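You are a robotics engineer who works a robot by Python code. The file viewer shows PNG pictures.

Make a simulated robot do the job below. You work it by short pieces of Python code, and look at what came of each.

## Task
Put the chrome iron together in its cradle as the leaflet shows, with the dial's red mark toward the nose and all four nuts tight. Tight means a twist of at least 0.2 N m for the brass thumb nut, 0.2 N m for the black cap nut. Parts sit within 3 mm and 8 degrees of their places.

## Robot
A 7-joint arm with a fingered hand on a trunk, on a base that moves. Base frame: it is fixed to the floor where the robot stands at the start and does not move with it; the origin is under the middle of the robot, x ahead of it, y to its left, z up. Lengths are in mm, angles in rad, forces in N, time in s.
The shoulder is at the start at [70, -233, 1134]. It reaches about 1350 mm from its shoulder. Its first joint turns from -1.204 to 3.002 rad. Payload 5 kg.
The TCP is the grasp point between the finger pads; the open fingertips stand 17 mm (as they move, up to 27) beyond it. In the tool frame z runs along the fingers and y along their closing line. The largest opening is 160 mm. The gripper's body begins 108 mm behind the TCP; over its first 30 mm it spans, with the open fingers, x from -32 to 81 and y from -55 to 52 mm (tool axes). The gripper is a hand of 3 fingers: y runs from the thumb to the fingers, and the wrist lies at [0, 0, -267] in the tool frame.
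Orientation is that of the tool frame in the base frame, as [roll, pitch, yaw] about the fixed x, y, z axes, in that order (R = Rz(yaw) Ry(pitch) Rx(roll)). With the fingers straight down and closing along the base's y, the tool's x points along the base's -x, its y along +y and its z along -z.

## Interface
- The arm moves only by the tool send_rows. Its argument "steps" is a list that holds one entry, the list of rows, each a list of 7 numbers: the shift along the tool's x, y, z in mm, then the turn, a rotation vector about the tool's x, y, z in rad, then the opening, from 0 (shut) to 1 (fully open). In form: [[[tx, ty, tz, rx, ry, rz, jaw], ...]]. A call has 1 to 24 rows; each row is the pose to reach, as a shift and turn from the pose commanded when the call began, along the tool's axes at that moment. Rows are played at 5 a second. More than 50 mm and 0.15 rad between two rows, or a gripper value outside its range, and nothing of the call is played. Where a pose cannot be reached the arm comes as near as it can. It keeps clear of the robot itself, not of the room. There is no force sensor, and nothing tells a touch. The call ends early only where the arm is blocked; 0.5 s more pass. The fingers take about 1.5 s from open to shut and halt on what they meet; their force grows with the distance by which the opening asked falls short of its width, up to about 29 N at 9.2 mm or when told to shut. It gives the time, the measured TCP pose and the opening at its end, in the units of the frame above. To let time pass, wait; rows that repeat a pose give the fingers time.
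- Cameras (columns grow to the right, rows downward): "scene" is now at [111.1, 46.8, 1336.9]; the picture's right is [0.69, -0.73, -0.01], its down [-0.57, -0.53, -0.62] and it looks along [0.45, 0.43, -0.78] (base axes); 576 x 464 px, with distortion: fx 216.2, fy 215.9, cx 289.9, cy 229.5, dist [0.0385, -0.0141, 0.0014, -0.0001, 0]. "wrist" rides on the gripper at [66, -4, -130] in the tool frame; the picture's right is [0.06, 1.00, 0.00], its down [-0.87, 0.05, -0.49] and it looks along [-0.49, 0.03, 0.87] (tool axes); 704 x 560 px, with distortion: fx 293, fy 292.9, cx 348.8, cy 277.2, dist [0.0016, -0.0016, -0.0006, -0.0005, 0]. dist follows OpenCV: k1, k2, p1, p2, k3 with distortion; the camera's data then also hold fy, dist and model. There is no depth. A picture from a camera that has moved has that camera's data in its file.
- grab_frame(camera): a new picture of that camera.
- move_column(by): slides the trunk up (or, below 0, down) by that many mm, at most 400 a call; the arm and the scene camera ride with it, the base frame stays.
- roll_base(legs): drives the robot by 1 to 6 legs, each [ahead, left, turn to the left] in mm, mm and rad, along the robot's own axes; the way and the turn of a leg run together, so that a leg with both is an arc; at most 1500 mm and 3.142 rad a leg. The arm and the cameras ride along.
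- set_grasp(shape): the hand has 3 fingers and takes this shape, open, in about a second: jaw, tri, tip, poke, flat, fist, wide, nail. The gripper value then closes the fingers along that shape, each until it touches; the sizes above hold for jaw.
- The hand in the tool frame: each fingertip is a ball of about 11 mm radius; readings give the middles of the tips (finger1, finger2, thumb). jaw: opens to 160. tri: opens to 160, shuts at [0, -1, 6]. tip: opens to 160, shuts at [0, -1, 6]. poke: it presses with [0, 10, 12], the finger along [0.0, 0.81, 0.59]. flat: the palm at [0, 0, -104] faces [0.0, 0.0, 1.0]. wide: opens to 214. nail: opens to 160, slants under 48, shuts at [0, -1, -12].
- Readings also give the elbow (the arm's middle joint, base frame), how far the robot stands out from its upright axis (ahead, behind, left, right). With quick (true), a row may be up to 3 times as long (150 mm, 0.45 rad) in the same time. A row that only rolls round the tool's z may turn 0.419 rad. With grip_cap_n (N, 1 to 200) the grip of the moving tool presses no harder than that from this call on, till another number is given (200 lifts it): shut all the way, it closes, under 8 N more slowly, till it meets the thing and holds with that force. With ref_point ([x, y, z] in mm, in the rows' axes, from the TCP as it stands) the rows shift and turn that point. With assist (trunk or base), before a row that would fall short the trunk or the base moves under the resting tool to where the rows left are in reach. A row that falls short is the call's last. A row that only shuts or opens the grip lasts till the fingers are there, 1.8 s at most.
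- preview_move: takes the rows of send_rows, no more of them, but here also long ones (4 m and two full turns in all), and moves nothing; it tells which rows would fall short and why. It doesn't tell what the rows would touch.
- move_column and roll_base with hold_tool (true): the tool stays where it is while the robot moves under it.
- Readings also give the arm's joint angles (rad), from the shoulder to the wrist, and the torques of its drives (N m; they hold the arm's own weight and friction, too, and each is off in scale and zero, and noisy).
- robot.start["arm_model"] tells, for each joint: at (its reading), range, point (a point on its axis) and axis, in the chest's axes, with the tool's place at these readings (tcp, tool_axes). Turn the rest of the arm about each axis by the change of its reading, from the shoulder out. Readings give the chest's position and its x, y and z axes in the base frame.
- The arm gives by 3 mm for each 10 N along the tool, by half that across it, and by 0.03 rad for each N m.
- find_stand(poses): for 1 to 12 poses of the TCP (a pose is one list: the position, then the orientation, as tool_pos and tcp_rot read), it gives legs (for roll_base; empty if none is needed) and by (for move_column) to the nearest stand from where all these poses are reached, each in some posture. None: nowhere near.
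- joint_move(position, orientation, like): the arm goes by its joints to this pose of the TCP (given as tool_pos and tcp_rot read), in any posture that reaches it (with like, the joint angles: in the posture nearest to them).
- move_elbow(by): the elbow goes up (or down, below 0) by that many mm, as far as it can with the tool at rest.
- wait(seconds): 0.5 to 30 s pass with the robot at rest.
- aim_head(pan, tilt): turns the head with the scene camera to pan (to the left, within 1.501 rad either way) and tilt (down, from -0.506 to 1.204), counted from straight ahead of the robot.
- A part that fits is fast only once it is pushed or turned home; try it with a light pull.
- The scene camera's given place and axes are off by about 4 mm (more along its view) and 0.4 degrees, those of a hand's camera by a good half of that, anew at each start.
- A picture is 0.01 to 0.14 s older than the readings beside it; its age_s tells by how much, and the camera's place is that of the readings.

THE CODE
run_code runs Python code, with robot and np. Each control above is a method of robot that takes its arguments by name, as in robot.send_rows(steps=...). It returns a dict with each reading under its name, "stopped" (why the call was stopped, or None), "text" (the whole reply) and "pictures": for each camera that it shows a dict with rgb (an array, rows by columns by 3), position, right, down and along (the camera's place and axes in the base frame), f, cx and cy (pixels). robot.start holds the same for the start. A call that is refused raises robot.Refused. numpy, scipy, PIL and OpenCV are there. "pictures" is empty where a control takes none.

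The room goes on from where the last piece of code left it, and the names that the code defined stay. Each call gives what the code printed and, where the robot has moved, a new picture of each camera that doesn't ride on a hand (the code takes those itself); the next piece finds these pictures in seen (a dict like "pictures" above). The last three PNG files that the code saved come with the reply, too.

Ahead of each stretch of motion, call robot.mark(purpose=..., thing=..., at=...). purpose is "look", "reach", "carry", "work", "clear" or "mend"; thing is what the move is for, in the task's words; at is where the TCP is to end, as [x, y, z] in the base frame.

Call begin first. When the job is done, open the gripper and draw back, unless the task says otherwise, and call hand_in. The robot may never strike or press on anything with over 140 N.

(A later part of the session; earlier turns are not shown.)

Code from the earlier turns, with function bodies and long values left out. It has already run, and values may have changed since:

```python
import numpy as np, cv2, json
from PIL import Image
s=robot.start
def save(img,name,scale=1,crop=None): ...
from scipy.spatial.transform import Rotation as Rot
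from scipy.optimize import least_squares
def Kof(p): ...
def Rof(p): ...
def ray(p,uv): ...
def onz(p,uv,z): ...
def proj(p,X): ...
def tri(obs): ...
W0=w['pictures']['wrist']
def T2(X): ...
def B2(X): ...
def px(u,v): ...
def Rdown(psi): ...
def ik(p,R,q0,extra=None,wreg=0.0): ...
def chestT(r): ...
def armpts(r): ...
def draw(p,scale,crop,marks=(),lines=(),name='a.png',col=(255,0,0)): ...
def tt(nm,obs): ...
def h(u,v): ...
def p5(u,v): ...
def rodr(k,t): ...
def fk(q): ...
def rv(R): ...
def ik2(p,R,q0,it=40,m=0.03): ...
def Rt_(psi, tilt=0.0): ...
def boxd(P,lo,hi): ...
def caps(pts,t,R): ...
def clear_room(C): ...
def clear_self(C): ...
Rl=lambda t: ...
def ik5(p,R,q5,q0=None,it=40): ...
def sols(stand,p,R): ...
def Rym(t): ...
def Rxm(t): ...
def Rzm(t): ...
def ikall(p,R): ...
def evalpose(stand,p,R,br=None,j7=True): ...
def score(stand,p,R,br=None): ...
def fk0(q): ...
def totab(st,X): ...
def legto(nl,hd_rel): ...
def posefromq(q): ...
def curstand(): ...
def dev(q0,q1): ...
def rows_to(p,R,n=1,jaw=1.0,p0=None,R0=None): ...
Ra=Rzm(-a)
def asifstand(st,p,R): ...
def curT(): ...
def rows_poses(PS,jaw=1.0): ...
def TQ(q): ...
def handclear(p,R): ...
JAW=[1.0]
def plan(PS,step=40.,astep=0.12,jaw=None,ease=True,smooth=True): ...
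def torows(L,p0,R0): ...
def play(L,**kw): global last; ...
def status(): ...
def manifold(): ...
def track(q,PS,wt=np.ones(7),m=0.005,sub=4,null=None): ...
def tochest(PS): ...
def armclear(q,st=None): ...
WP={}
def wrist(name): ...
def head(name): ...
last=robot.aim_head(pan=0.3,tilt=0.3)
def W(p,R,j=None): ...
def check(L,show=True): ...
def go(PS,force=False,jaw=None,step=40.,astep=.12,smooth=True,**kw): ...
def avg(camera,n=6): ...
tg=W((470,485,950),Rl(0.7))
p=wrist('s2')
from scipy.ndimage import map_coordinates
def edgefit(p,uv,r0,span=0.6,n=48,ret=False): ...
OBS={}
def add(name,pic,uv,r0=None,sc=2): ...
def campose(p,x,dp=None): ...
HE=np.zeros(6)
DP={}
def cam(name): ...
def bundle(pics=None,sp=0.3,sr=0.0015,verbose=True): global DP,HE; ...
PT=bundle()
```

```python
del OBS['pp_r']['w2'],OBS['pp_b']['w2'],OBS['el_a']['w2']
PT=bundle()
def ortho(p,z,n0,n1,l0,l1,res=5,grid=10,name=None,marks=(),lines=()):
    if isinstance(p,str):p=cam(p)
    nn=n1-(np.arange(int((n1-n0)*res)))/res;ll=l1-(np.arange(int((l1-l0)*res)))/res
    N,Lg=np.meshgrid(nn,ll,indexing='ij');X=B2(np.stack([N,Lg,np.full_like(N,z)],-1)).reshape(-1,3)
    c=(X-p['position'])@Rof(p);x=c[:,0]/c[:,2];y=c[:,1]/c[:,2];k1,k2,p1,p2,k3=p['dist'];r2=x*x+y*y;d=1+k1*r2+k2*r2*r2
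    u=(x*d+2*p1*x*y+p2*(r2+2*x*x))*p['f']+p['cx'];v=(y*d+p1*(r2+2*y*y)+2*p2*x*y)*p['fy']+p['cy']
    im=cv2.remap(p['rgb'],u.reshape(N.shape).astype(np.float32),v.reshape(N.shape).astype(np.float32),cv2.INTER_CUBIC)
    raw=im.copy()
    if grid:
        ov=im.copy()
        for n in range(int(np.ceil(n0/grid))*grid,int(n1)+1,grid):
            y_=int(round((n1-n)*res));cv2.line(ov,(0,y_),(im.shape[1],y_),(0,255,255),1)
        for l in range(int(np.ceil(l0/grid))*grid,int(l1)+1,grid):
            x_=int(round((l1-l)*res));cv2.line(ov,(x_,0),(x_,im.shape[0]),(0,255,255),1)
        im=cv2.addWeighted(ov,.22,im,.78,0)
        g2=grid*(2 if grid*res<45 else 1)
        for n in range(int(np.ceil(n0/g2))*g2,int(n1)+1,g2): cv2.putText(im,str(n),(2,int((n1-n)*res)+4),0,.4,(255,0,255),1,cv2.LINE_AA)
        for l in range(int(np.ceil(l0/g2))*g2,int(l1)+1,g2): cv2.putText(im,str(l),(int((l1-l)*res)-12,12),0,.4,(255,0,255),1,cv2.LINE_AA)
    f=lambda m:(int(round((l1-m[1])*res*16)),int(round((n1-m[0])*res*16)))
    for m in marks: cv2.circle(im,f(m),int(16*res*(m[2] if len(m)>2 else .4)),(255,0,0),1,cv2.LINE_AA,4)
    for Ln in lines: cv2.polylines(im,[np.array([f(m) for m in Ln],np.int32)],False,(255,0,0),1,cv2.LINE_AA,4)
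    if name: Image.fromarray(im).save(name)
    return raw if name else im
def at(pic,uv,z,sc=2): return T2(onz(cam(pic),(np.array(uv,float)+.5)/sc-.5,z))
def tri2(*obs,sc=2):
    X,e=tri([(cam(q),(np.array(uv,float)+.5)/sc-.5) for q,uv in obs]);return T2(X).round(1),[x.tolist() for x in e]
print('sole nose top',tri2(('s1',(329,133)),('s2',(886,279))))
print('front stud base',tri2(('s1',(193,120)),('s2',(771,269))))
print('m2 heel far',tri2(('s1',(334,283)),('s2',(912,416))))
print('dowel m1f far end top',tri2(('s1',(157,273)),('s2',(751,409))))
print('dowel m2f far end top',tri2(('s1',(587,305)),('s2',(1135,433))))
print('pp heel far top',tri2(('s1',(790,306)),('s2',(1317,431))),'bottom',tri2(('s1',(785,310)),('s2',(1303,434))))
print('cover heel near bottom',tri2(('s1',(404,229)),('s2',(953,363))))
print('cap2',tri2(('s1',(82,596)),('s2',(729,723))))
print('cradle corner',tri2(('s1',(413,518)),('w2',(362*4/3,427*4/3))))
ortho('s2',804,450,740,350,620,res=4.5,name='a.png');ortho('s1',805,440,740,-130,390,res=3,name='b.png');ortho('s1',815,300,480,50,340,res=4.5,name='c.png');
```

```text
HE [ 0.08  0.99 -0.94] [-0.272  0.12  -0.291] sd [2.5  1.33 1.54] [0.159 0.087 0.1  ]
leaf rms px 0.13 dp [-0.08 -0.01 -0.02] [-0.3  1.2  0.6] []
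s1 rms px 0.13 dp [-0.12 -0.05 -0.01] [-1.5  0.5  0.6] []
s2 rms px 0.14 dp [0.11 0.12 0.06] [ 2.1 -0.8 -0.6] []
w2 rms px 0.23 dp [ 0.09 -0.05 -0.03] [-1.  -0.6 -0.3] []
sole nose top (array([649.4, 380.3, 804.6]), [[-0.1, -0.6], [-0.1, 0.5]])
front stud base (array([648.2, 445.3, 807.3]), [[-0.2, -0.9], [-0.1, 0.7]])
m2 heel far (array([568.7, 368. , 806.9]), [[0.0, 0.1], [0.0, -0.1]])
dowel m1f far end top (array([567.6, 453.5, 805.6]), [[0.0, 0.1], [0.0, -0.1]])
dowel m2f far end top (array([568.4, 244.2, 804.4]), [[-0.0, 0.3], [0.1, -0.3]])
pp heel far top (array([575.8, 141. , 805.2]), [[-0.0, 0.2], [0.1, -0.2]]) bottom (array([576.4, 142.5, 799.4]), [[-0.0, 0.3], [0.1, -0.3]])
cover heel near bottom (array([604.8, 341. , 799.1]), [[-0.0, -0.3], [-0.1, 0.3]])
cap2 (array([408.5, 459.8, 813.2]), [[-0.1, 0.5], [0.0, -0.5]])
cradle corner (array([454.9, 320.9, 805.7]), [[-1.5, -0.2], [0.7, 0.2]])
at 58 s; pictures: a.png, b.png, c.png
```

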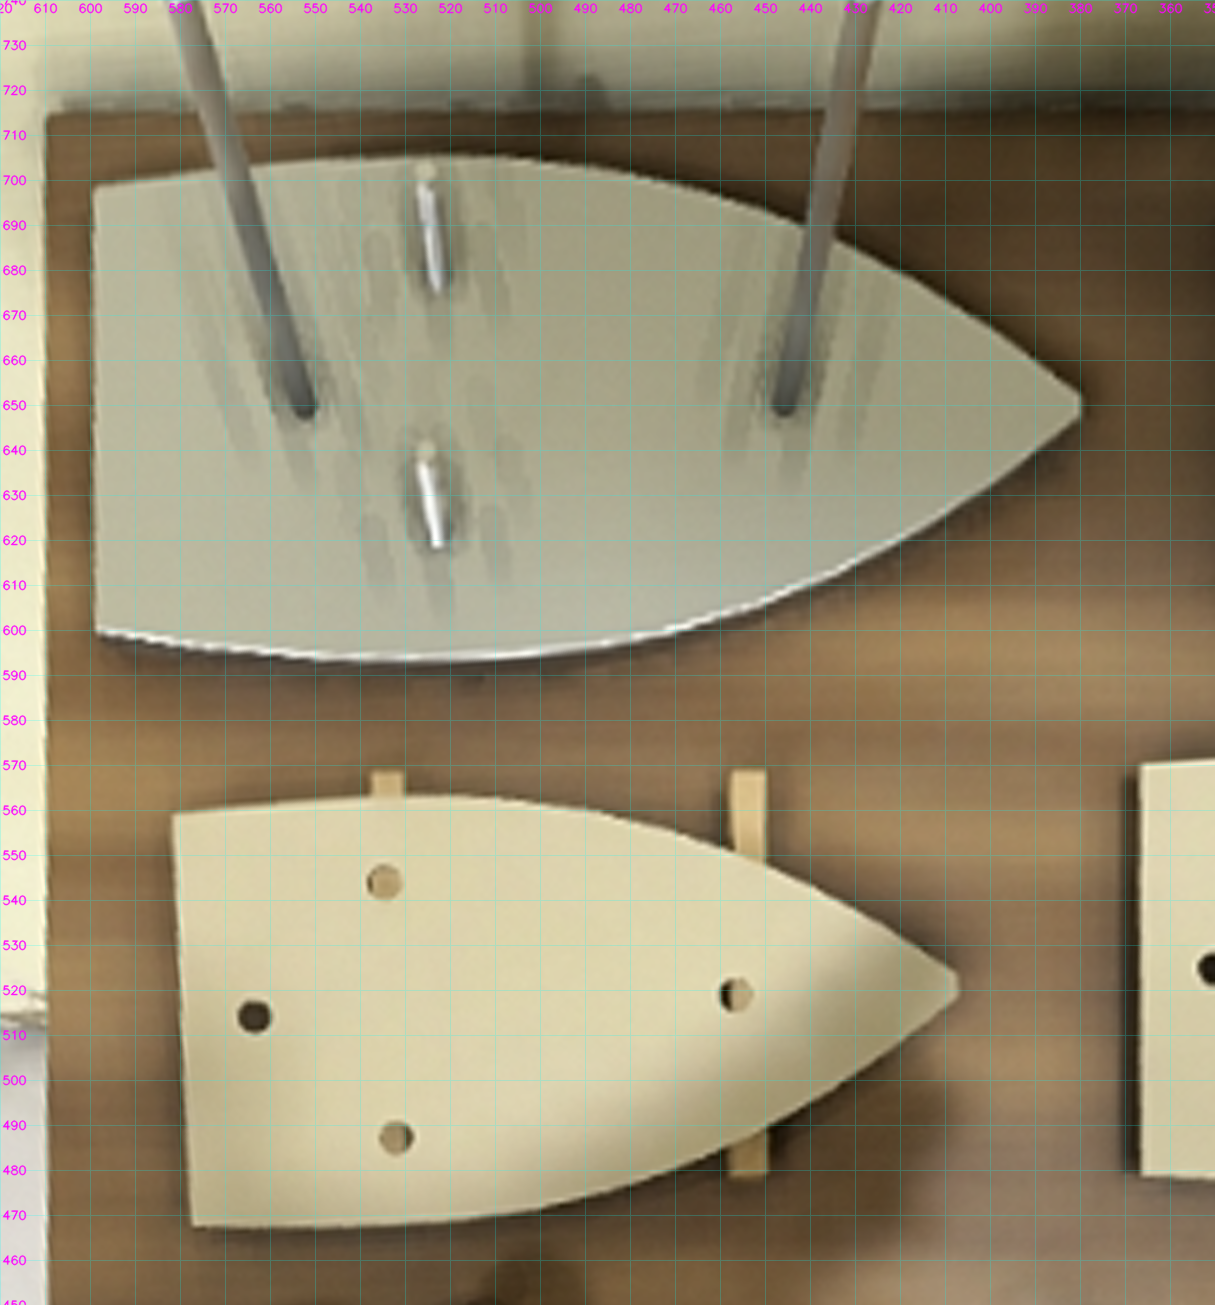

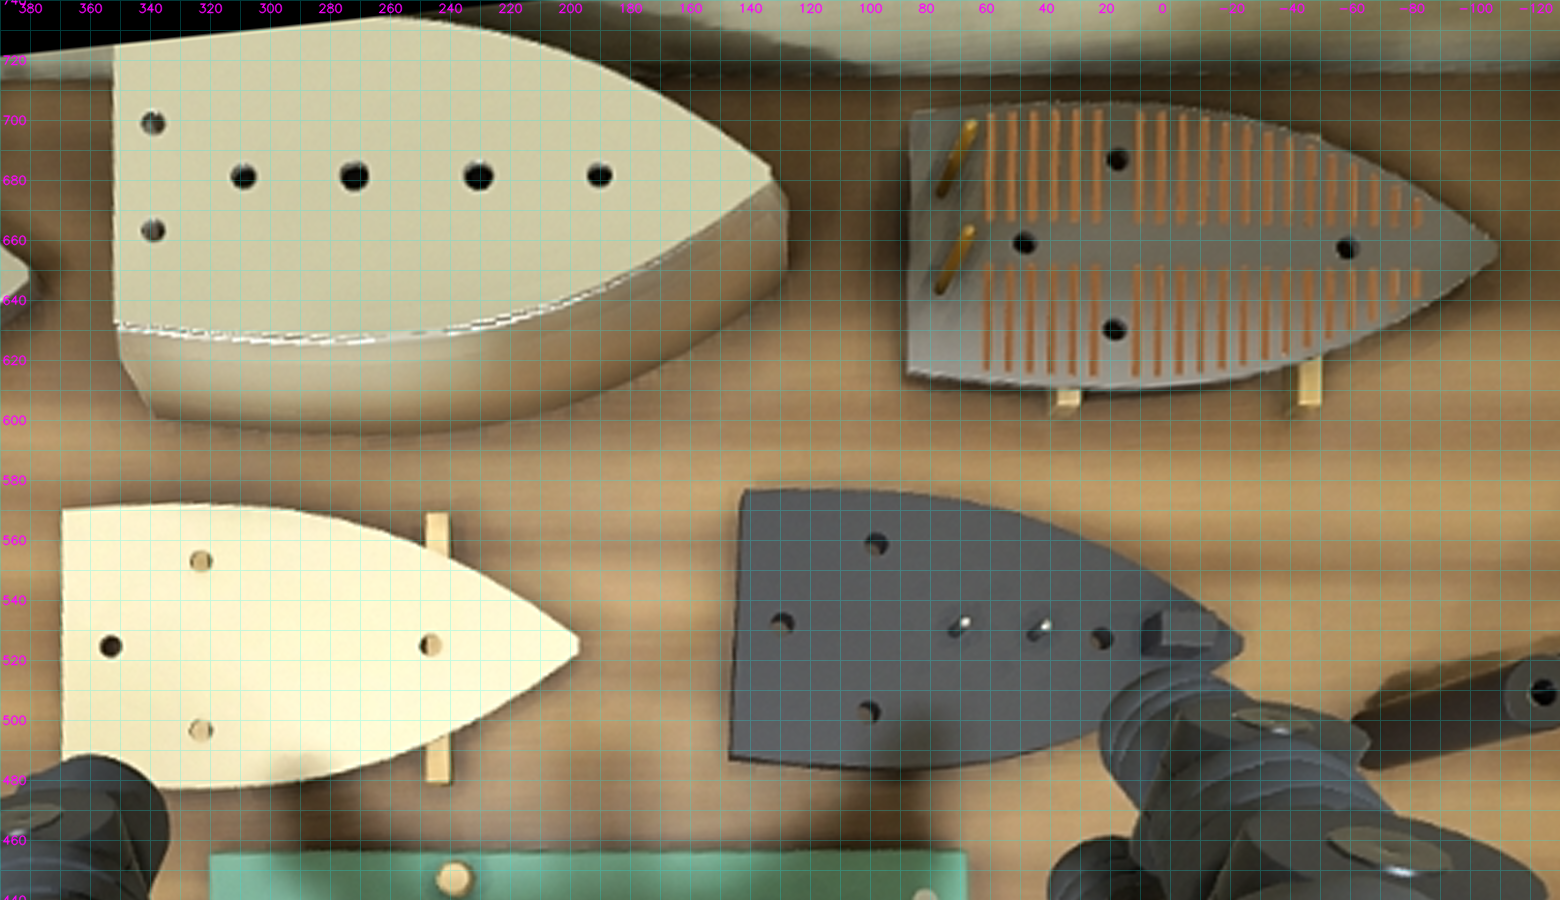

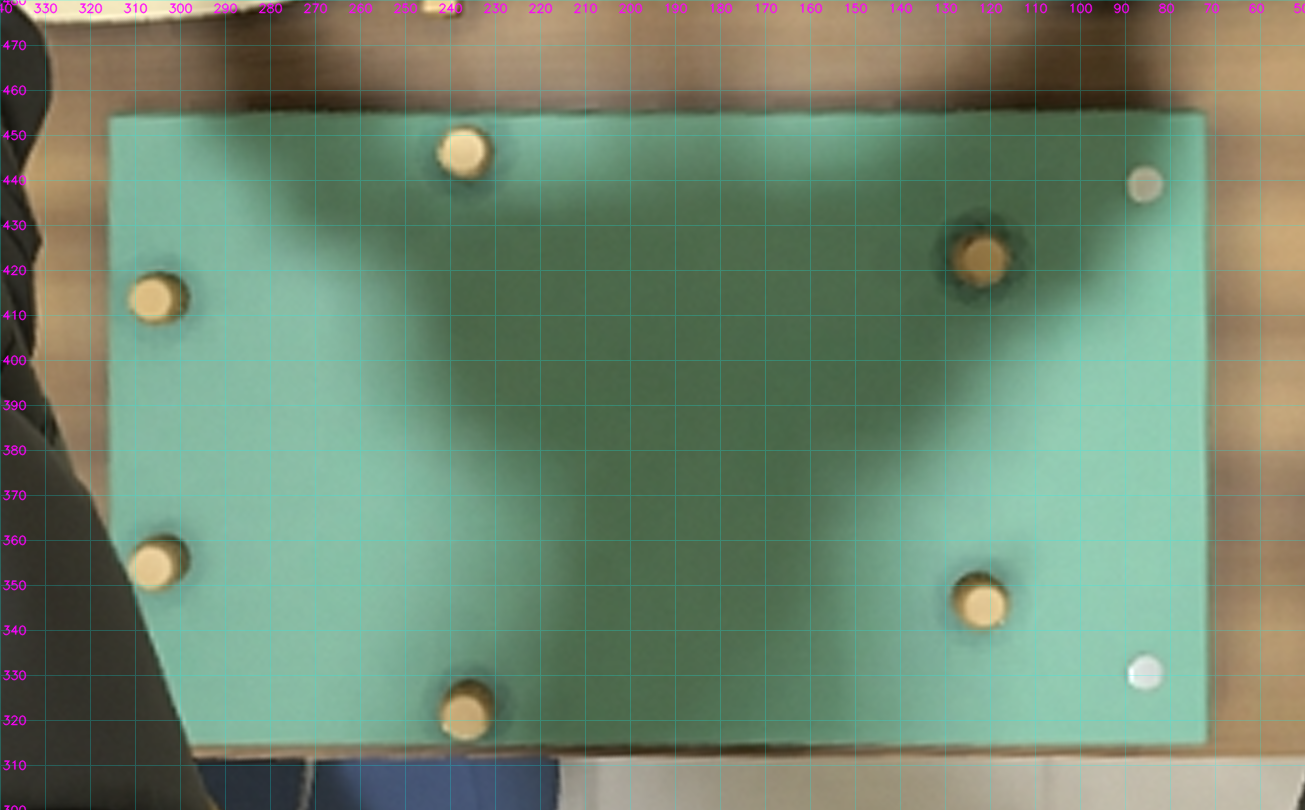

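```python
def vert_z(pic,uv,nl,sc=2):
    p=cam(pic);d=T2(ray(p,(np.array(uv,float)+.5)/sc-.5)[0]);o=T2(p['position']);t=((np.array(nl)-o[:2])@d[:2])/(d[:2]@d[:2]);return (o+t*d).round(1)
print('tips',vert_z('s2',(533,72),(649.5,552)),vert_z('s2',(812,94),(649.5,445.5)),vert_z('s2',(631,178),(677.5,522)))
print('shelf FL',tri2(('leaf',(109,744)),('w2',(135*4/3,106*4/3))))
for uv,z in [((420,757),1138),((980,780),1138)]: print('shelf front top',at('leaf',uv,z))
print('shelf FR top/bot',vert_z('w2',(762*4/3,161*4/3),at('w2',(762*4/3,161*4/3),1138)[:2]),vert_z('w2',(755*4/3,177*4/3),at('w2',(762*4/3,161*4/3),1138)[:2]))
# commanded-pose bookkeeping
LOG=[]
def reset_cmd():
    LOG.clear();p,R=curT();LOG.append((np.zeros(3),np.eye(3),p,R,1.))
def cmd():
    p1,R1=LOG[-1][2],LOG[-1][3];Cp,CR=LOG[-1][:2]
    H=[(CR.T@(x[0]-Cp),CR.T@x[1],x[2],x[3],x[4]) for x in LOG[-25:]]
    def f(x):
        R=R1@cv2.Rodrigues(x[3:])[0];p=p1+x[:3]
        return np.concatenate([np.r_[(p+R@h_[0]-h_[2])/1.,rv((R@h_[1]).T@h_[3])/0.006]*h_[4] for h_ in H])
    x=least_squares(f,np.zeros(6),loss='soft_l1').x
    return p1+x[:3],R1@cv2.Rodrigues(x[3:])[0]
def send(rows,wgt=1.,**kw):
    global last
    last=robot.send_rows(steps=[rows],**kw);JAW[0]=rows[-1][6]
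    if last['stopped']: print('STOPPED',last['stopped']);reset_cmd();return False
    Cp,CR=LOG[-1][:2];r_=np.array(rows[-1]);p,R=curT()
    LOG.append((Cp+CR@r_[:3],CR@cv2.Rodrigues(r_[3:6])[0],p,R,wgt));return True
def play(L,wgt=1.,**kw):
    """L holds wanted measured poses; the offset between commanded and measured pose is carried along"""
    pm,Rm=curT();pc,Rc=cmd()
    if kw.pop('absolute',False): pass
    else: L=[(p+(pc-pm),Rc@Rm.T@R,j) for p,R,j in L]
    p0,R0=pc,Rc
    while L:
        k=min(24,len(L))
        if len(L)>24: k=int(np.ceil(len(L)/np.ceil(len(L)/24)))
        while k>1 and max(np.linalg.norm(rv(R0.T@x[1])) for x in L[:k])>2.9:k-=1
        if not send(torows(L[:k],p0,R0),wgt=wgt,**kw):break
        p0,R0=L[k-1][0],L[k-1][1];L=L[k:]
def status():
    p,R=curT();pc,Rc=cmd();Rt=Ra.T@R
    print('t',last['clock'],'tcp',T2(p).round(1),'z',Rt[:,2].round(3),'y',Rt[:,1].round(3),'meas-cmd',T2(p-pc).round(1),(T2(rv(R@Rc.T))*1e3).round(1),'open',last['opening'],'\n   q',last['joint angles'],'tq',last['joint torques'],'clear %.0f'%armclear(np.array(last['joint angles']))[0],last['stopped'] or '')
reset_cmd()
SHELF=(np.array([520,-68,1121.]),np.array([740,455,1420.]))
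th=0.96;Rg=Rl(th);pg=np.array([649.5,498.7,868])+5*Rg[:,2]
tg=W(pg-55*Rg[:,2],Rg)
robot.mark(purpose='reach',thing='soleplate',at=B2(pg).tolist())
go([tg])
p=wrist('s3');save(p['rgb'],'a.png',2)
```

```text
tips [649.6 551.7 907.2] [649.7 446.3 907.6] [677.5 522.1 831.1]
shelf FL (array([ 522.1,  455.3, 1134.5]), [[-0.3, 0.0], [0.2, 0.1]])
shelf front top [ 521.158  312.607 1138.   ]
shelf front top [ 522.498   48.678 1138.   ]
shelf FR top/bot [ 518.5  -65.  1138. ] [ 518.5  -65.1 1125.4]
rows 5 err 0.0 clear min 58 end 86 q end [ 2.5  -0.06 -1.33  1.97 -1.03 -0.06 -1.71] | every row is in reach
t 59.5 tcp [607.  500.7 895.5] z [ 0.817  0.005 -0.576] y [ 0.003 -1.    -0.005] meas-cmd [-0.7  0.7 -0.4] [ 1.6 -0.1 -0.4] open 160.0 
   q [2.498, -0.065, -1.323, 1.97, -1.033, -0.063, -1.707] tq [26.61, 20.32, 13.63, -12.65, 0.42, -1.33, -0.09] clear 87
at 60 s; pictures: scene, a.png
```

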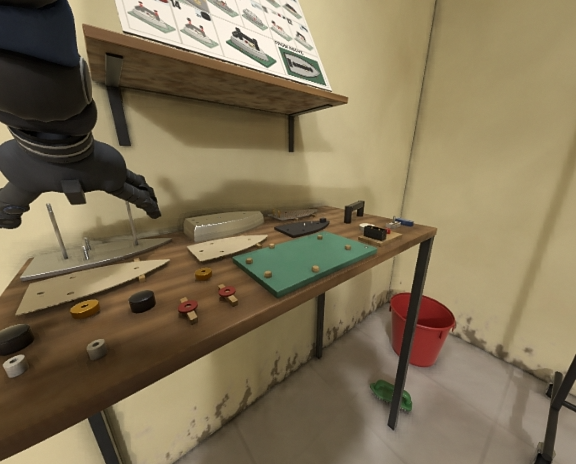

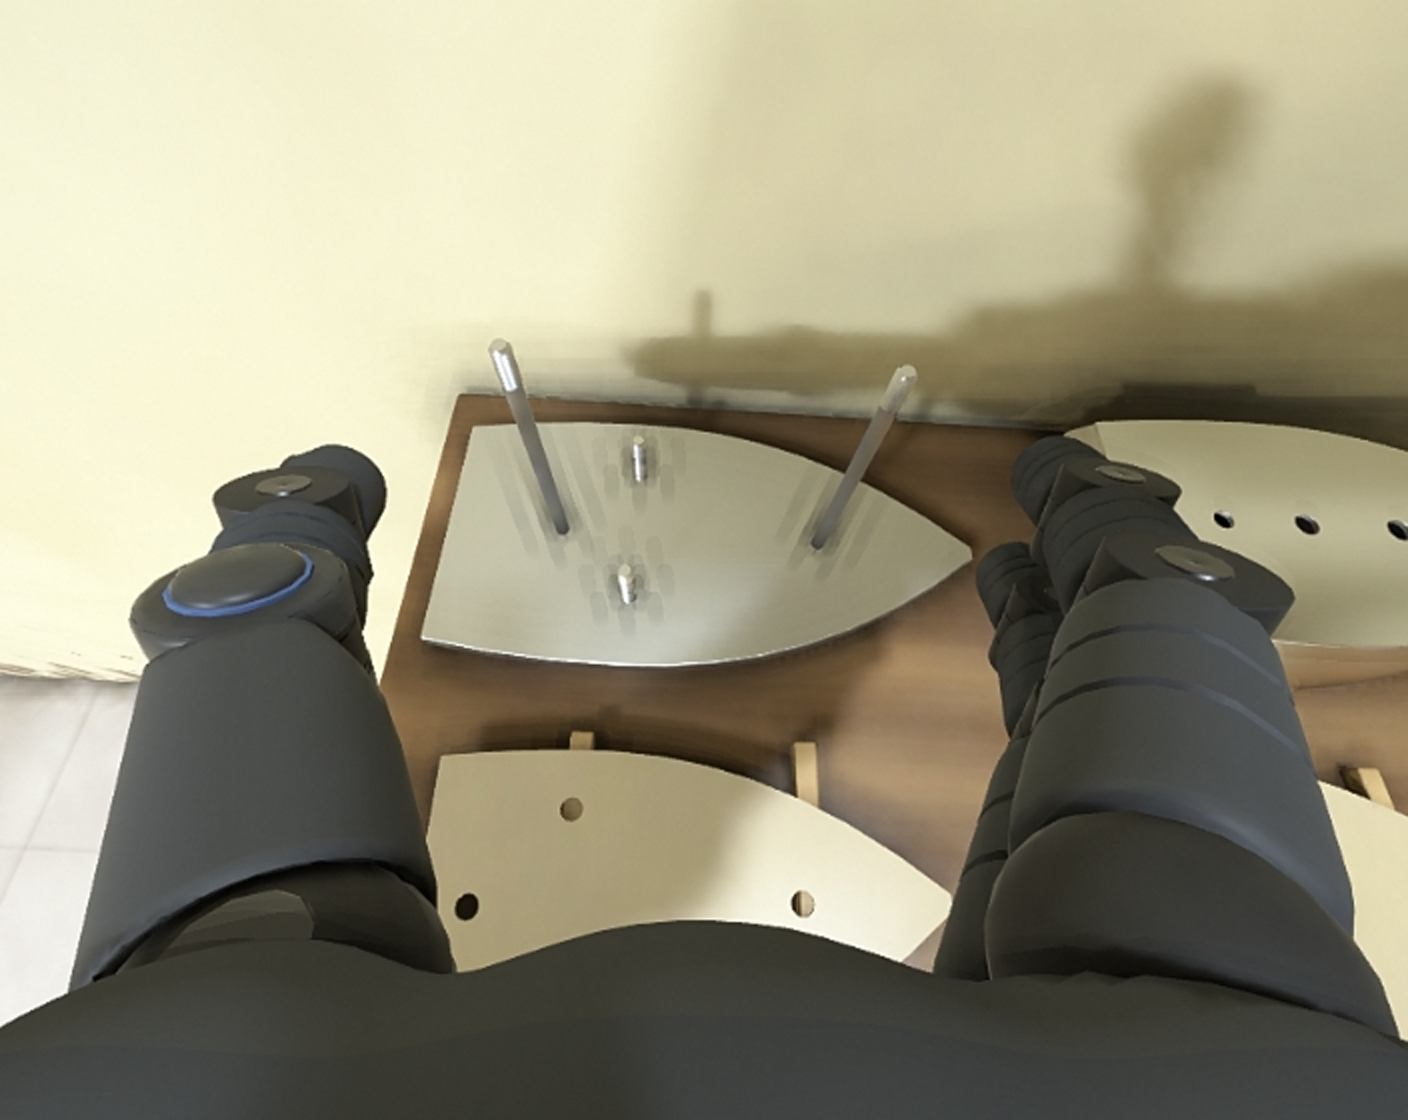

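```python
for nm,u,r0 in [('m1_r',(467,906),6.5),('m1_a',(571,809),5.6),('m1_f',(803,904),6.3),('cv_r',(1224,520),4.5),('cv_lamp',(1306,524),5.3)]: add(nm,'s3',u,r0)
for nm,u2,u3 in [('so_nose',(886,279),(971,553)),('so_h1',(498,175),(471,427)),('so_h2',(481,336),(422,637))]:
    add(nm,'s2',u2);add(nm,'s3',u3)
PT=bundle()
for k in PT:
    if k[:2] in('so','m1'):print(k,PT[k].round(1))
print(tri2(('s2',(533,74)),('s3',(499,344))),tri2(('s2',(812,96)),('s3',(908,370))),tri2(('s2',(631,179)),('s3',(638,439))),tri2(('s2',(625,278)),('s3',(624,569))))
print('table corner',tri2(('s2',(483,149)),('s3',(460,394))))
ortho('s3',806,580,730,370,620,res=6,name='a.png');save(WP['s3']['rgb'],'b.png',8,(220,155,340,320))
```

```text
HE [ 0.3   1.54 -2.51] [-0.044  0.056 -0.31 ] sd [2.5  1.08 1.29] [0.123 0.078 0.093]
leaf rms px 0.16 dp [-0.11  0.02  0.12] [0.4 1.  0.2] []
s1 rms px 0.13 dp [-0.03  0.13 -0.16] [-0.7  0.1  0.9] []
s2 rms px 0.20 dp [-0.12  0.4   0.6 ] [ 3.9 -1.5 -0.5] []
s3 rms px 0.18 dp [ 0.15 -0.56 -0.37] [-1.4  0.6  0.5] []
w2 rms px 0.24 dp [ 0.11 -0.06 -0.07] [-1.1 -0.3 -0.7] []
m1_f [518.5 458.  810.1]
m1_r [513.7 563.7 810. ]
m1_a [542.9 535.  810.9]
so_nose [648.3 382.7 810.2]
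so_h1 [693.4 598.6 813.1]
so_h2 [599.5 598.8 808.2]
(array([643.5, 550.9, 915.1]), [[-0.1, -0.2], [0.2, 0.2]]) (array([649.2, 447.1, 910.2]), [[-0.1, 0.1], [0.1, -0.2]]) (array([676.6, 523.2, 835.2]), [[-0.2, 0.0], [0.2, -0.0]]) (array([621. , 522.9, 834.1]), [[-0.6, -0.0], [0.9, 0.0]])
table corner (array([722.9, 614.4, 798.8]), [[0.1, 0.1], [-0.1, -0.1]])
at 60 s; pictures: a.png, b.png
```

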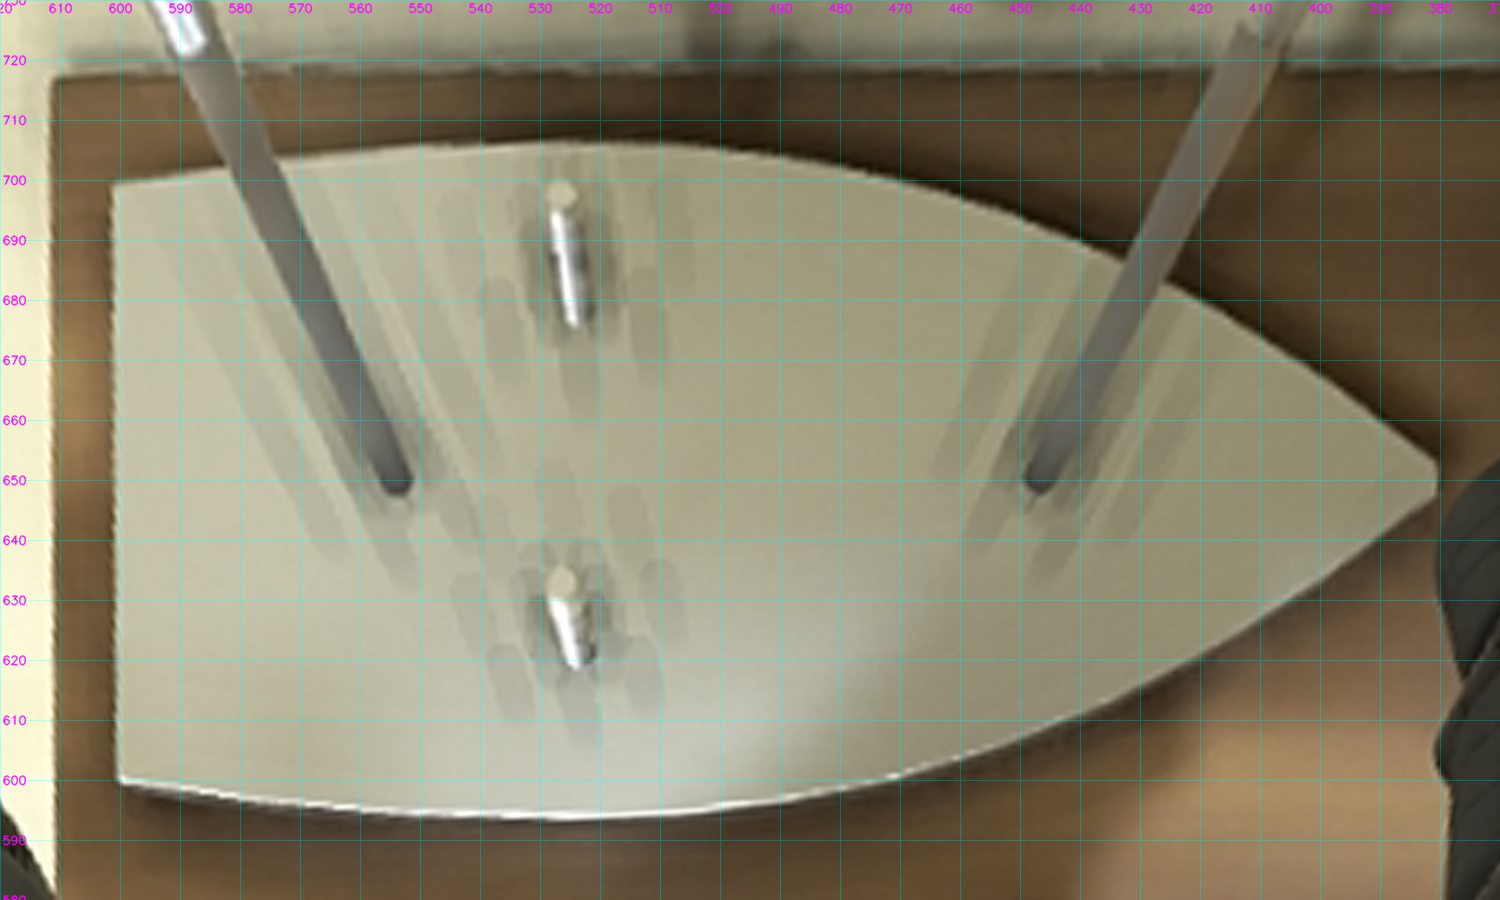

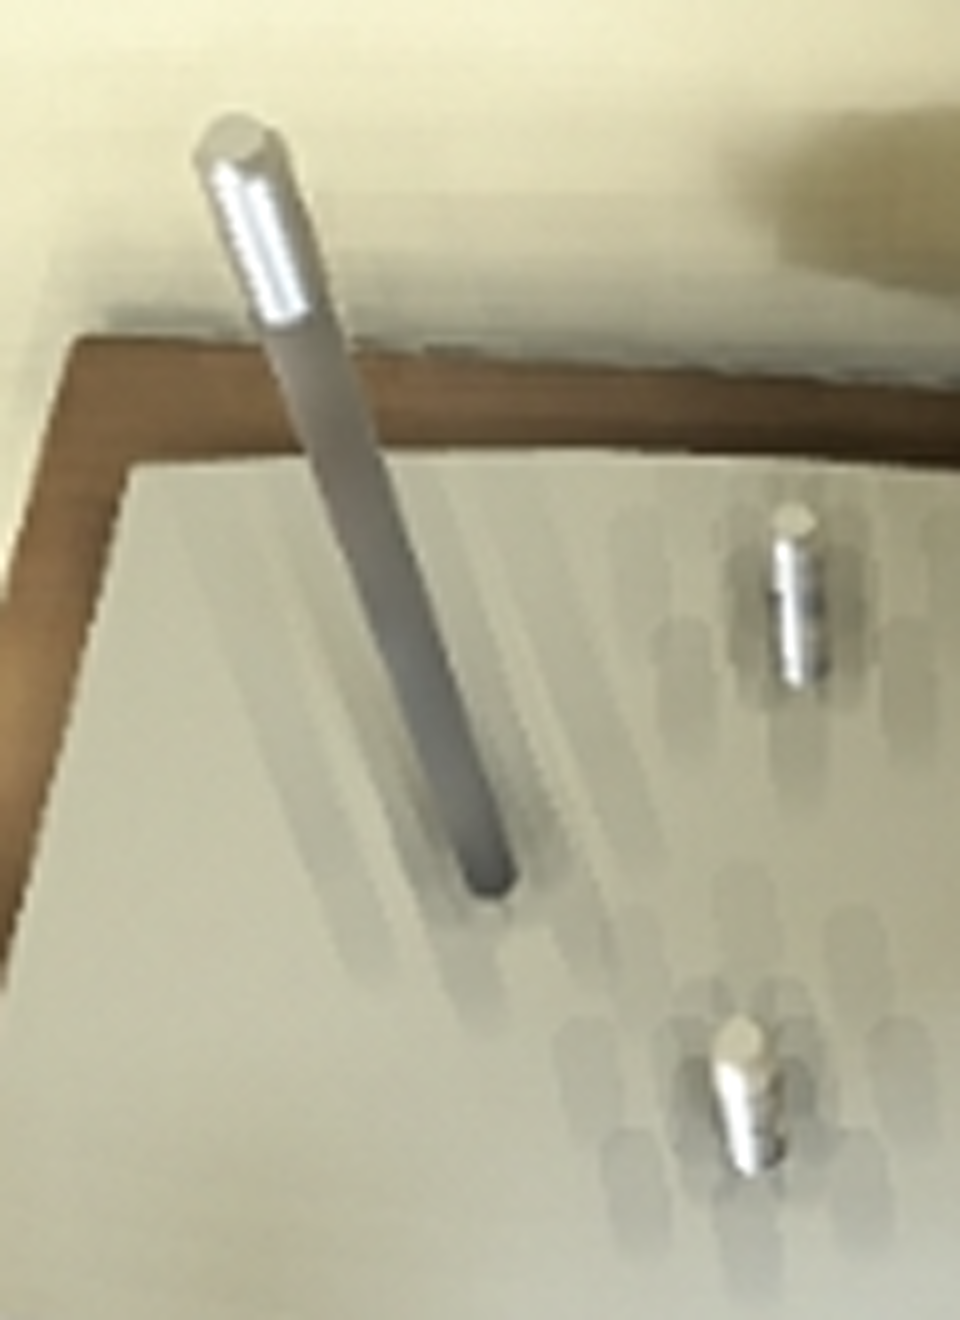

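```python
def sphere_outline(p,C,r_,n=60):
    o=np.array(p['position']);d=C-o;D=np.linalg.norm(d);d/=D;u=np.cross(d,[0.3,.5,.8]);u/=np.linalg.norm(u);v=np.cross(d,u)
    th=np.linspace(0,2*np.pi,n);rr=r_*np.sqrt(1-(r_/D)**2)
    return C-d*r_**2/D+rr*(np.outer(np.cos(th),u)+np.outer(np.sin(th),v))
def draw2(p,scale,crop,marks=(),lines=(),col=(255,0,0),gain=1.):
    x0,y0,x1,y1=[int(round(x)) for x in crop]
    im=cv2.resize(p['rgb'][max(y0,0):y1,max(x0,0):x1],None,fx=scale,fy=scale,interpolation=cv2.INTER_CUBIC);x0=max(x0,0);y0=max(y0,0)
    if gain!=1: im=(255*(im/255.)**(1/gain)).astype(np.uint8)
    f=lambda uv:np.round((((np.array(uv)-[x0,y0])+.5)*scale-.5)*16).astype(np.int32)
    for X in marks: cv2.circle(im,tuple(f(proj(p,X)).tolist()),32,col,1,cv2.LINE_AA,4)
    for L in lines: cv2.polylines(im,[f(proj(p,L))],False,col,1,cv2.LINE_AA,4)
    return im
def hcat(*ims):
    H=max(i.shape[0] for i in ims);return np.hstack([np.pad(i,((0,H-i.shape[0]),(0,4),(0,0))) for i in ims])
p=WP['s3'];tp,tR=p['tp'],p['tR']
print(tR.T@(p['position']-tp),[ (WP[k]['tR'].T@(WP[k]['position']-WP[k]['tp'])).round(2) for k in('s1','s2','leaf','w2')])
pc=cam('s3');pc0=dict(p);c,R=campose(p,HE);pc0['position']=c;pc0['right'],pc0['down'],pc0['along']=R.T
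Ls=[sphere_outline(pc0,tp+tR@t_,11) for t_ in p['tips']]
save(hcat(draw2(pc0,8,(125,210,205,300),lines=Ls,gain=1.6),draw2(pc0,8,(475,205,565,320),lines=Ls,gain=1.6)),'a.png')
```

```text
[  66.238   -3.938 -128.888] [array([  67.06,   -3.43, -129.66]), array([  64.11,   -2.31, -128.57]), array([  64.35,   -2.69, -128.32]), array([  65.72,   -4.49, -129.51])]
at 60 s; pictures: a.png
```

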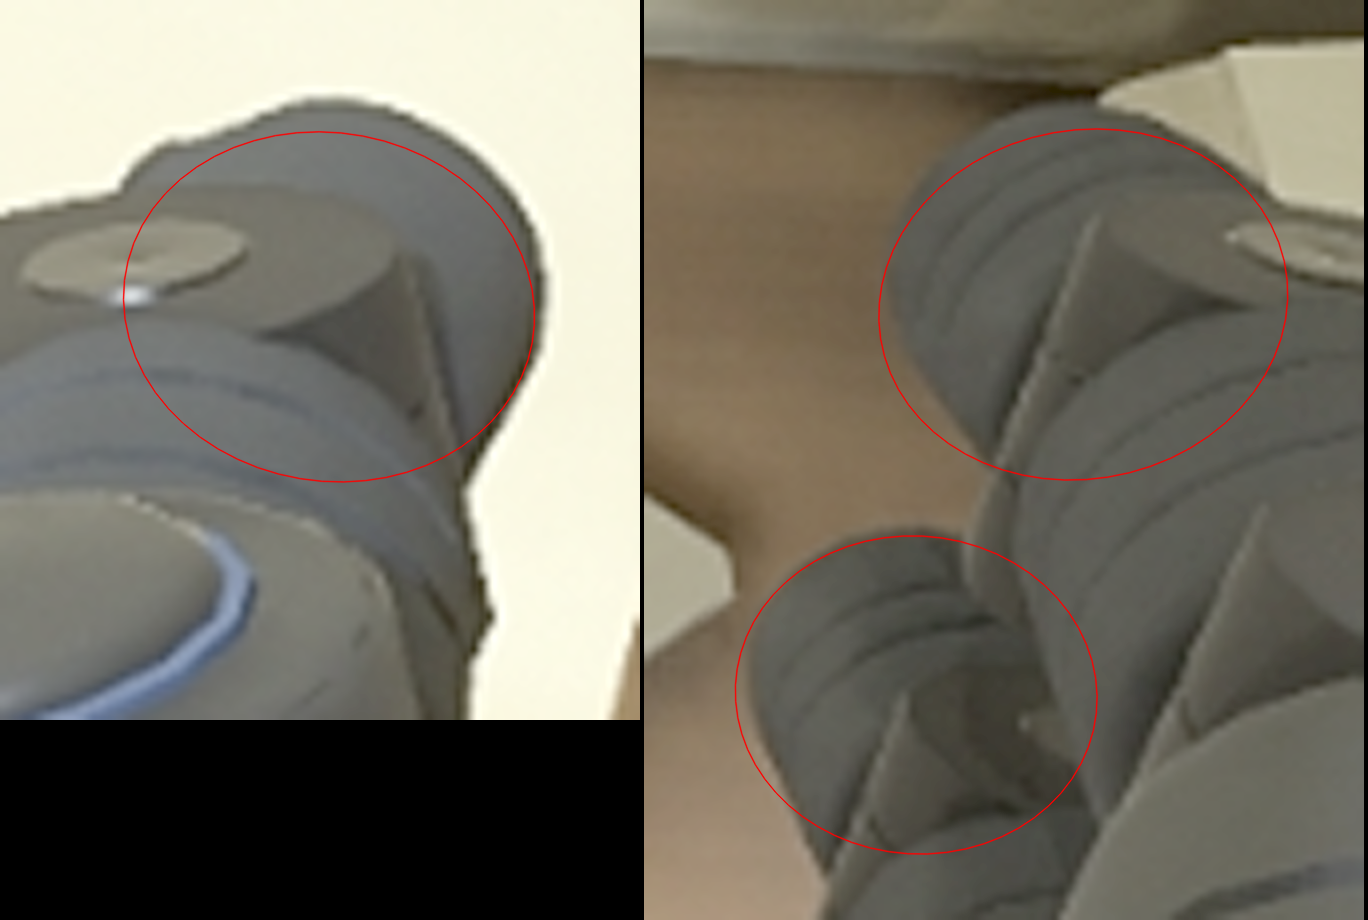

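```python
for i in range(3):
    g=robot.grab_frame(camera='wrist');pp=g['pictures']['wrist'];print(pp['position'],pp['right'],pp['along'],g['taken'])
print(WP['s3']['position'],WP['s3']['right'],WP['s3']['along']);print(g['text'])
Rs=Rot.from_euler('xyz',s['tcp_rot']).as_matrix();print(Rs.T@(W0['position']-np.array(s['tool_pos'])),'\n',Rs.T@Rof(W0))
for k in('s1','s2','s3','leaf','w2','w1'): print(k,(rv((WP[k]['tR'].T@Rof(WP[k]))@(Rs.T@Rof(W0)).T)*1e3).round(1))
```

```text
[ 324.4  663.3 1023.9] [ 0.392 -0.919  0.044] [ 0.411  0.132 -0.902] 
[ 324.4  663.3 1023.9] [ 0.392 -0.919  0.044] [ 0.411  0.132 -0.902] 
[ 324.4  663.3 1023.9] [ 0.392 -0.919  0.044] [ 0.411  0.132 -0.902] 
[ 324.4  663.3 1023.9] [ 0.392 -0.919  0.044] [ 0.411  0.132 -0.902]
taken
[  64.988   -5.597 -129.082] 
 [[ 0.06  -0.87  -0.489]
 [ 0.998  0.052  0.03 ]
 [-0.001 -0.49   0.872]]
s1 [ 0.7 -3.2 -0.6]
s2 [ 1.6 -3.  -4.8]
s3 [ 0.9 -0.2 -0.1]
leaf [ 0.3 -2.3 -1.9]
w2 [ 0.3 -3.1 -1.9]
w1 [-0.4 -1.9 -2.1]
at 60 s; pictures: none, as the robot has not moved
```

```python
for k in ('so_nose','so_h1','so_h2'): OBS.pop(k)
ks=('s1','s2','s3','leaf','w2','w1')
MP=np.mean([WP[k]['tR'].T@(WP[k]['position']-WP[k]['tp']) for k in ks],0);MR=Rot.from_matrix([WP[k]['tR'].T@Rof(WP[k]) for k in ks]).mean().as_matrix();print(MP,MR)
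orig={k:{f:WP[k][f] for f in('position','right','down','along')} for k in ks}
print('camera data');HE=np.zeros(6);PT=bundle(sp=1.,sr=.002);print({k:PT[k].round(1) for k in('m1_r','m2_r','scr1','cv_r')})
for k in ks:
    WP[k]['position']=WP[k]['tp']+WP[k]['tR']@MP;WP[k]['right'],WP[k]['down'],WP[k]['along']=(WP[k]['tR']@MR).T
print('tool reading');HE=np.zeros(6);PT=bundle(sp=1.,sr=.002);print({k:PT[k].round(1) for k in('m1_r','m2_r','scr1','cv_r')})
for k in ks: WP[k].update(orig[k])
```

```text
[  65.22    -3.462 -129.052] [[ 0.062 -0.869 -0.491]
 [ 0.998  0.054  0.031]
 [-0.    -0.492  0.871]]
camera data
HE [ 0.06  0.81 -1.58] [-0.142  0.054 -0.21 ] sd [2.5  1.71 1.83] [0.166 0.113 0.137]
leaf rms px 0.14 dp [-0.38 -0.25  0.23] [-0.3  0.7 -0.2] []
s1 rms px 0.13 dp [-0.32  0.24 -0.03] [-1.1 -0.1  0.9] []
s2 rms px 0.12 dp [0.22 1.23 0.9 ] [ 2.2 -0.7 -1.1] []
s3 rms px 0.12 dp [ 0.14 -0.92 -0.63] [-0.2  0.6  1. ] []
w2 rms px 0.22 dp [ 0.34 -0.22 -0.43] [-1.1 -0.1 -0.2] []
{'m1_r': array([514.5, 564. , 809.5]), 'm2_r': array([525. , 352.9, 808. ]), 'scr1': array([440.1,  84.6, 810.4]), 'cv_r': array([654.5, 297.2, 836.8])}
tool reading
HE [-0.02  1.67 -1.95] [-0.175  0.043 -0.238] sd [2.5  1.77 1.85] [0.167 0.113 0.137]
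leaf rms px 0.15 dp [-0.05 -0.5  -0.33] [-0.7  0.5 -0.7] []
s1 rms px 0.13 dp [0.08 0.27 0.86] [-0.1 -0.4  0. ] []
s2 rms px 0.12 dp [-0.16  0.12 -0.26] [0.4 0.2 1.1] []
s3 rms px 0.12 dp [ 0.34  0.08 -0.03] [ 0.6  0.2 -0. ] []
w2 rms px 0.23 dp [-0.2   0.01 -0.17] [-0.5  0.1  0. ] []
{'m1_r': array([512.9, 564.1, 809.6]), 'm2_r': array([523.5, 353. , 807.7]), 'scr1': array([438.8,  84.7, 810.4]), 'cv_r': array([653. , 297.4, 836.6])}
at 60 s; pictures: none, as the robot has not moved
```

```python
def fuse(p):
    if 'raw' not in p: p['raw']=(np.array(p['position']),Rof(p))
    c1,R1=p['raw'];c2=p['tp']+p['tR']@MP;R2=p['tR']@MR
    p['position']=.35*c1+.65*c2;R=R2@cv2.Rodrigues(.35*rv(R2.T@R1))[0];p['right'],p['down'],p['along']=R.T
for k in ks: fuse(WP[k])
def wrist(name):
    p=dict(robot.grab_frame(camera='wrist')['pictures']['wrist']);p['tp'],p['tR']=curT();p['tips']=np.array(last['fingertips']);fuse(p);WP[name]=p;return p
HE=np.zeros(6);PT=bundle(sp=.5,sr=.0012)
def grip(j,**kw):
    send([[0,0,0,0,0,0,float(j)]],**kw);print('opening',last['opening'],'tips',last['fingertips'])
pg=np.array([649.5,499.5,869])+5*Rg[:,2]
robot.mark(purpose='reach',thing='soleplate',at=B2(pg).tolist())
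go([W(pg,Rg,0.86)],step=25)
grip(0.6);status()
p=wrist('g1');save(p['rgb'],'a.png',2)
```

```text
HE [ 0.07  2.13 -2.54] [-0.153  0.044 -0.282] sd [2.49 1.23 1.34] [0.124 0.076 0.091]
leaf rms px 0.15 dp [-0.11 -0.16 -0.01] [-0.4  0.4 -0.3] []
s1 rms px 0.13 dp [-0.02  0.13  0.24] [-0.1 -0.3  0.3] []
s2 rms px 0.12 dp [-0.09  0.34  0.02] [0.8 0.1 0.1] []
s3 rms px 0.13 dp [ 0.11 -0.25 -0.18] [0.  0.2 0.1] []
w2 rms px 0.23 dp [ 0.11 -0.05 -0.08] [-0.3 -0.2 -0.2] []
rows 4 err 0.0 clear min 60 end 60 q end [ 2.46 -0.13 -1.38  1.91 -1.   -0.12 -1.75] | every row is in reach
t 60.8 tcp [655.  500.9 866.2] z [ 0.82   0.002 -0.572] y [ 0.002 -1.    -0.   ] meas-cmd [ 0.6  1.3 -0.2] [ 0.6 -1.5  0.4] open 141.5 
   q [2.466, -0.126, -1.386, 1.909, -0.991, -0.117, -1.751] tq [29.0, 21.77, 14.26, -12.49, 0.52, -1.57, -0.06] clear 60 
opening 96.2 tips [[14.9, 53.0, 6.0], [-14.9, 61.6, 6.0], [0.3, -65.6, 5.3]]
t 63.1 tcp [655.2 497.5 866.9] z [ 0.821  0.004 -0.57 ] y [ 0.006 -1.     0.001] meas-cmd [ 0.5 -1.5  0.3] [-0.4 -2.5  3.7] open 96.2 
   q [2.466, -0.126, -1.388, 1.911, -0.991, -0.119, -1.754] tq [29.37, 21.71, 15.04, -12.84, 0.75, -1.29, 0.06] clear 58
at 63 s; pictures: scene, a.png
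```

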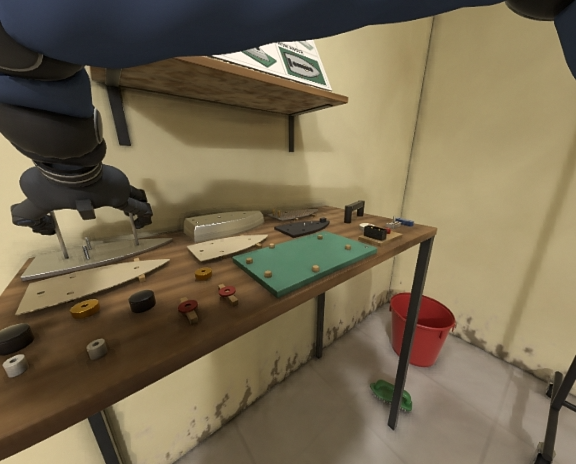

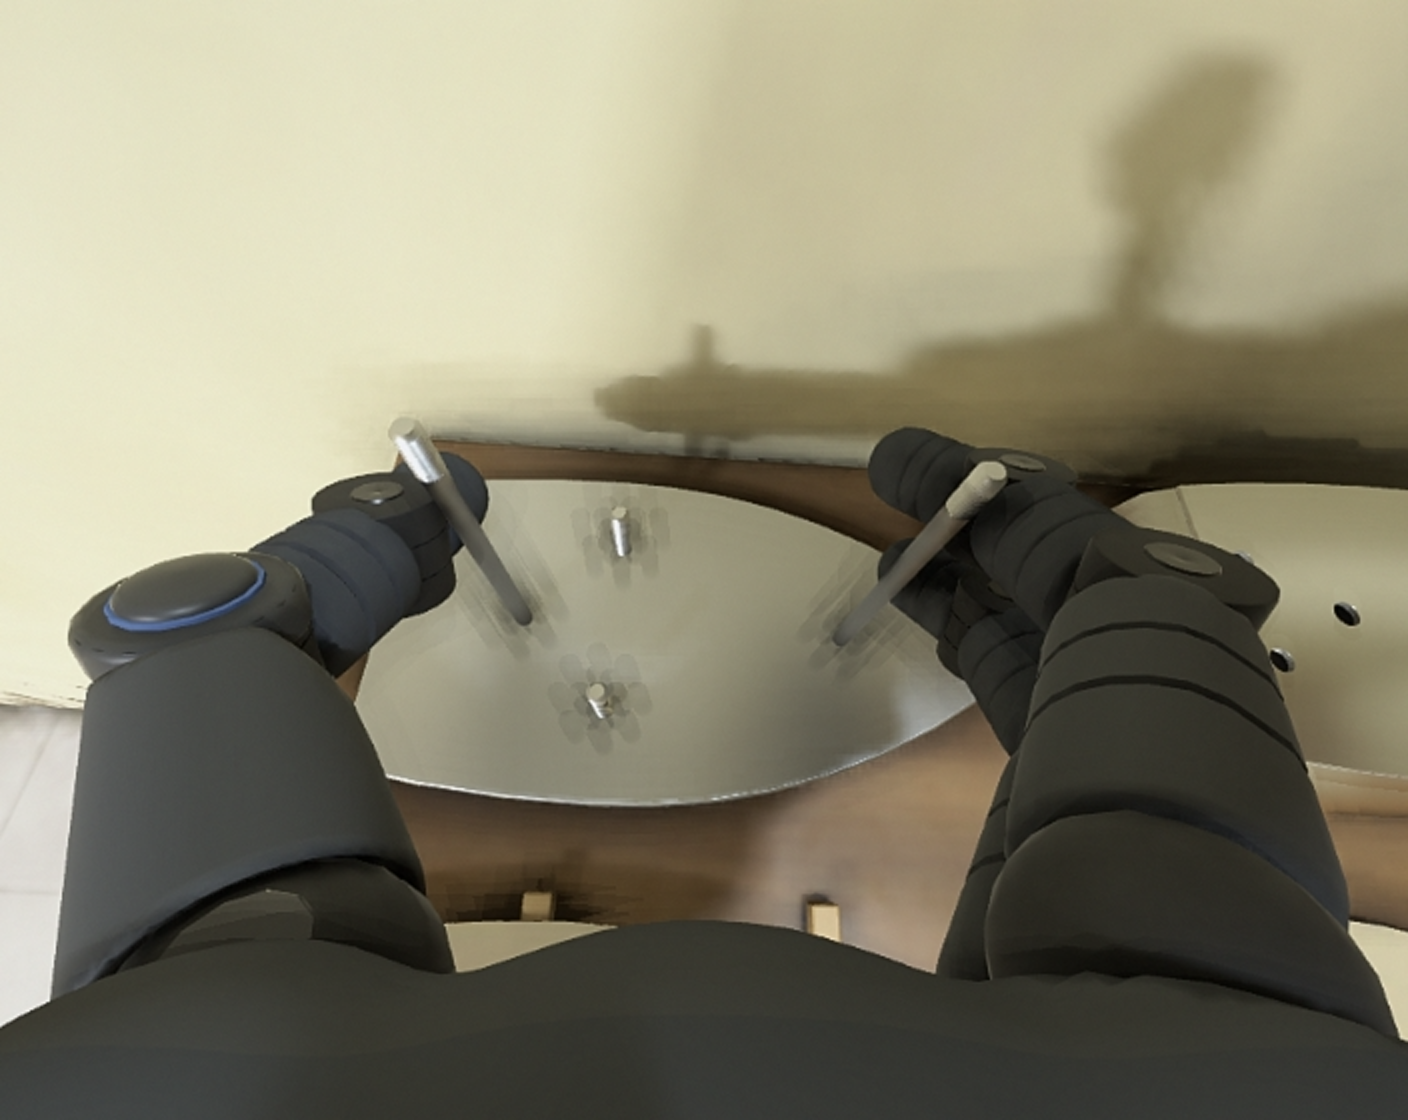

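```python
robot.mark(purpose='carry',thing='soleplate',at=B2([388,198,878]).tolist())
grip(0.45);status()
def rel(d,n=None,jaw=None,rot=None,ref=None,wgt=1.,step=20.,**kw):
    """shift by d (table axes) and turn by rot (table axes rotvec, about ref in table coords) from the commanded pose"""
    pc,Rc=cmd();d=np.array(d,float);rot=np.zeros(3) if rot is None else np.array(rot,float)
    n=n or int(max(1,np.ceil(np.linalg.norm(d)/step),np.ceil(np.linalg.norm(rot)/.1)))
    j0=JAW[0];j1=j0 if jaw is None else jaw;rows=[]
    arm=np.zeros(3) if ref is None else curT()[0]-B2(ref)
    for u in np.linspace(0,1,n+1)[1:]:
        Rr=cv2.Rodrigues(B2(rot)*u)[0]
        rows.append(list(map(float,np.r_[Rc.T@(B2(d)*u+Rr@arm-arm),Rc.T@B2(rot)*u,j0+(j1-j0)*u])))
    send(rows,wgt=wgt,**kw);status()
p=wrist('g1b')
rel([-5,0,22],n=3);print(last['fingertips'])
p=wrist('g2');save(hcat(draw2(WP['g1b'],2,(150,180,550,440)),draw2(p,2,(150,180,550,440))),'a.png');save(head('h')['rgb'],'b.png',5,(0,150,220,330))
```

```text
opening 78.3 tips [[15.6, 41.8, 4.0], [-14.9, 47.0, 5.2], [-0.1, -54.6, 4.5]]
t 64.0 tcp [655.3 497.7 867.2] z [ 0.823  0.002 -0.568] y [ 0.003 -1.     0.001] meas-cmd [ 0.4 -0.9  0.4] [ 0.4 -4.5  1. ] open 78.3 
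   q [2.464, -0.124, -1.386, 1.913, -0.99, -0.122, -1.752] tq [28.65, 20.42, 13.91, -11.59, 0.42, -0.73, -0.48] clear 59 
t 65.1 tcp [649.  498.2 890. ] z [ 0.823  0.003 -0.569] y [ 0.002 -1.    -0.002] meas-cmd [-0.7 -0.3  1. ] [ 2.8 -2.8  0.3] open 62.3 
   q [2.48, -0.106, -1.365, 1.899, -1.002, -0.087, -1.761] tq [28.63, 22.22, 15.19, -13.2, 0.63, -1.85, -0.06] clear 82 
[[14.7, 35.9, 5.6], [-15.6, 38.8, 5.1], [-0.1, -43.8, 4.0]]
at 65 s; pictures: scene, a.png, b.png
```

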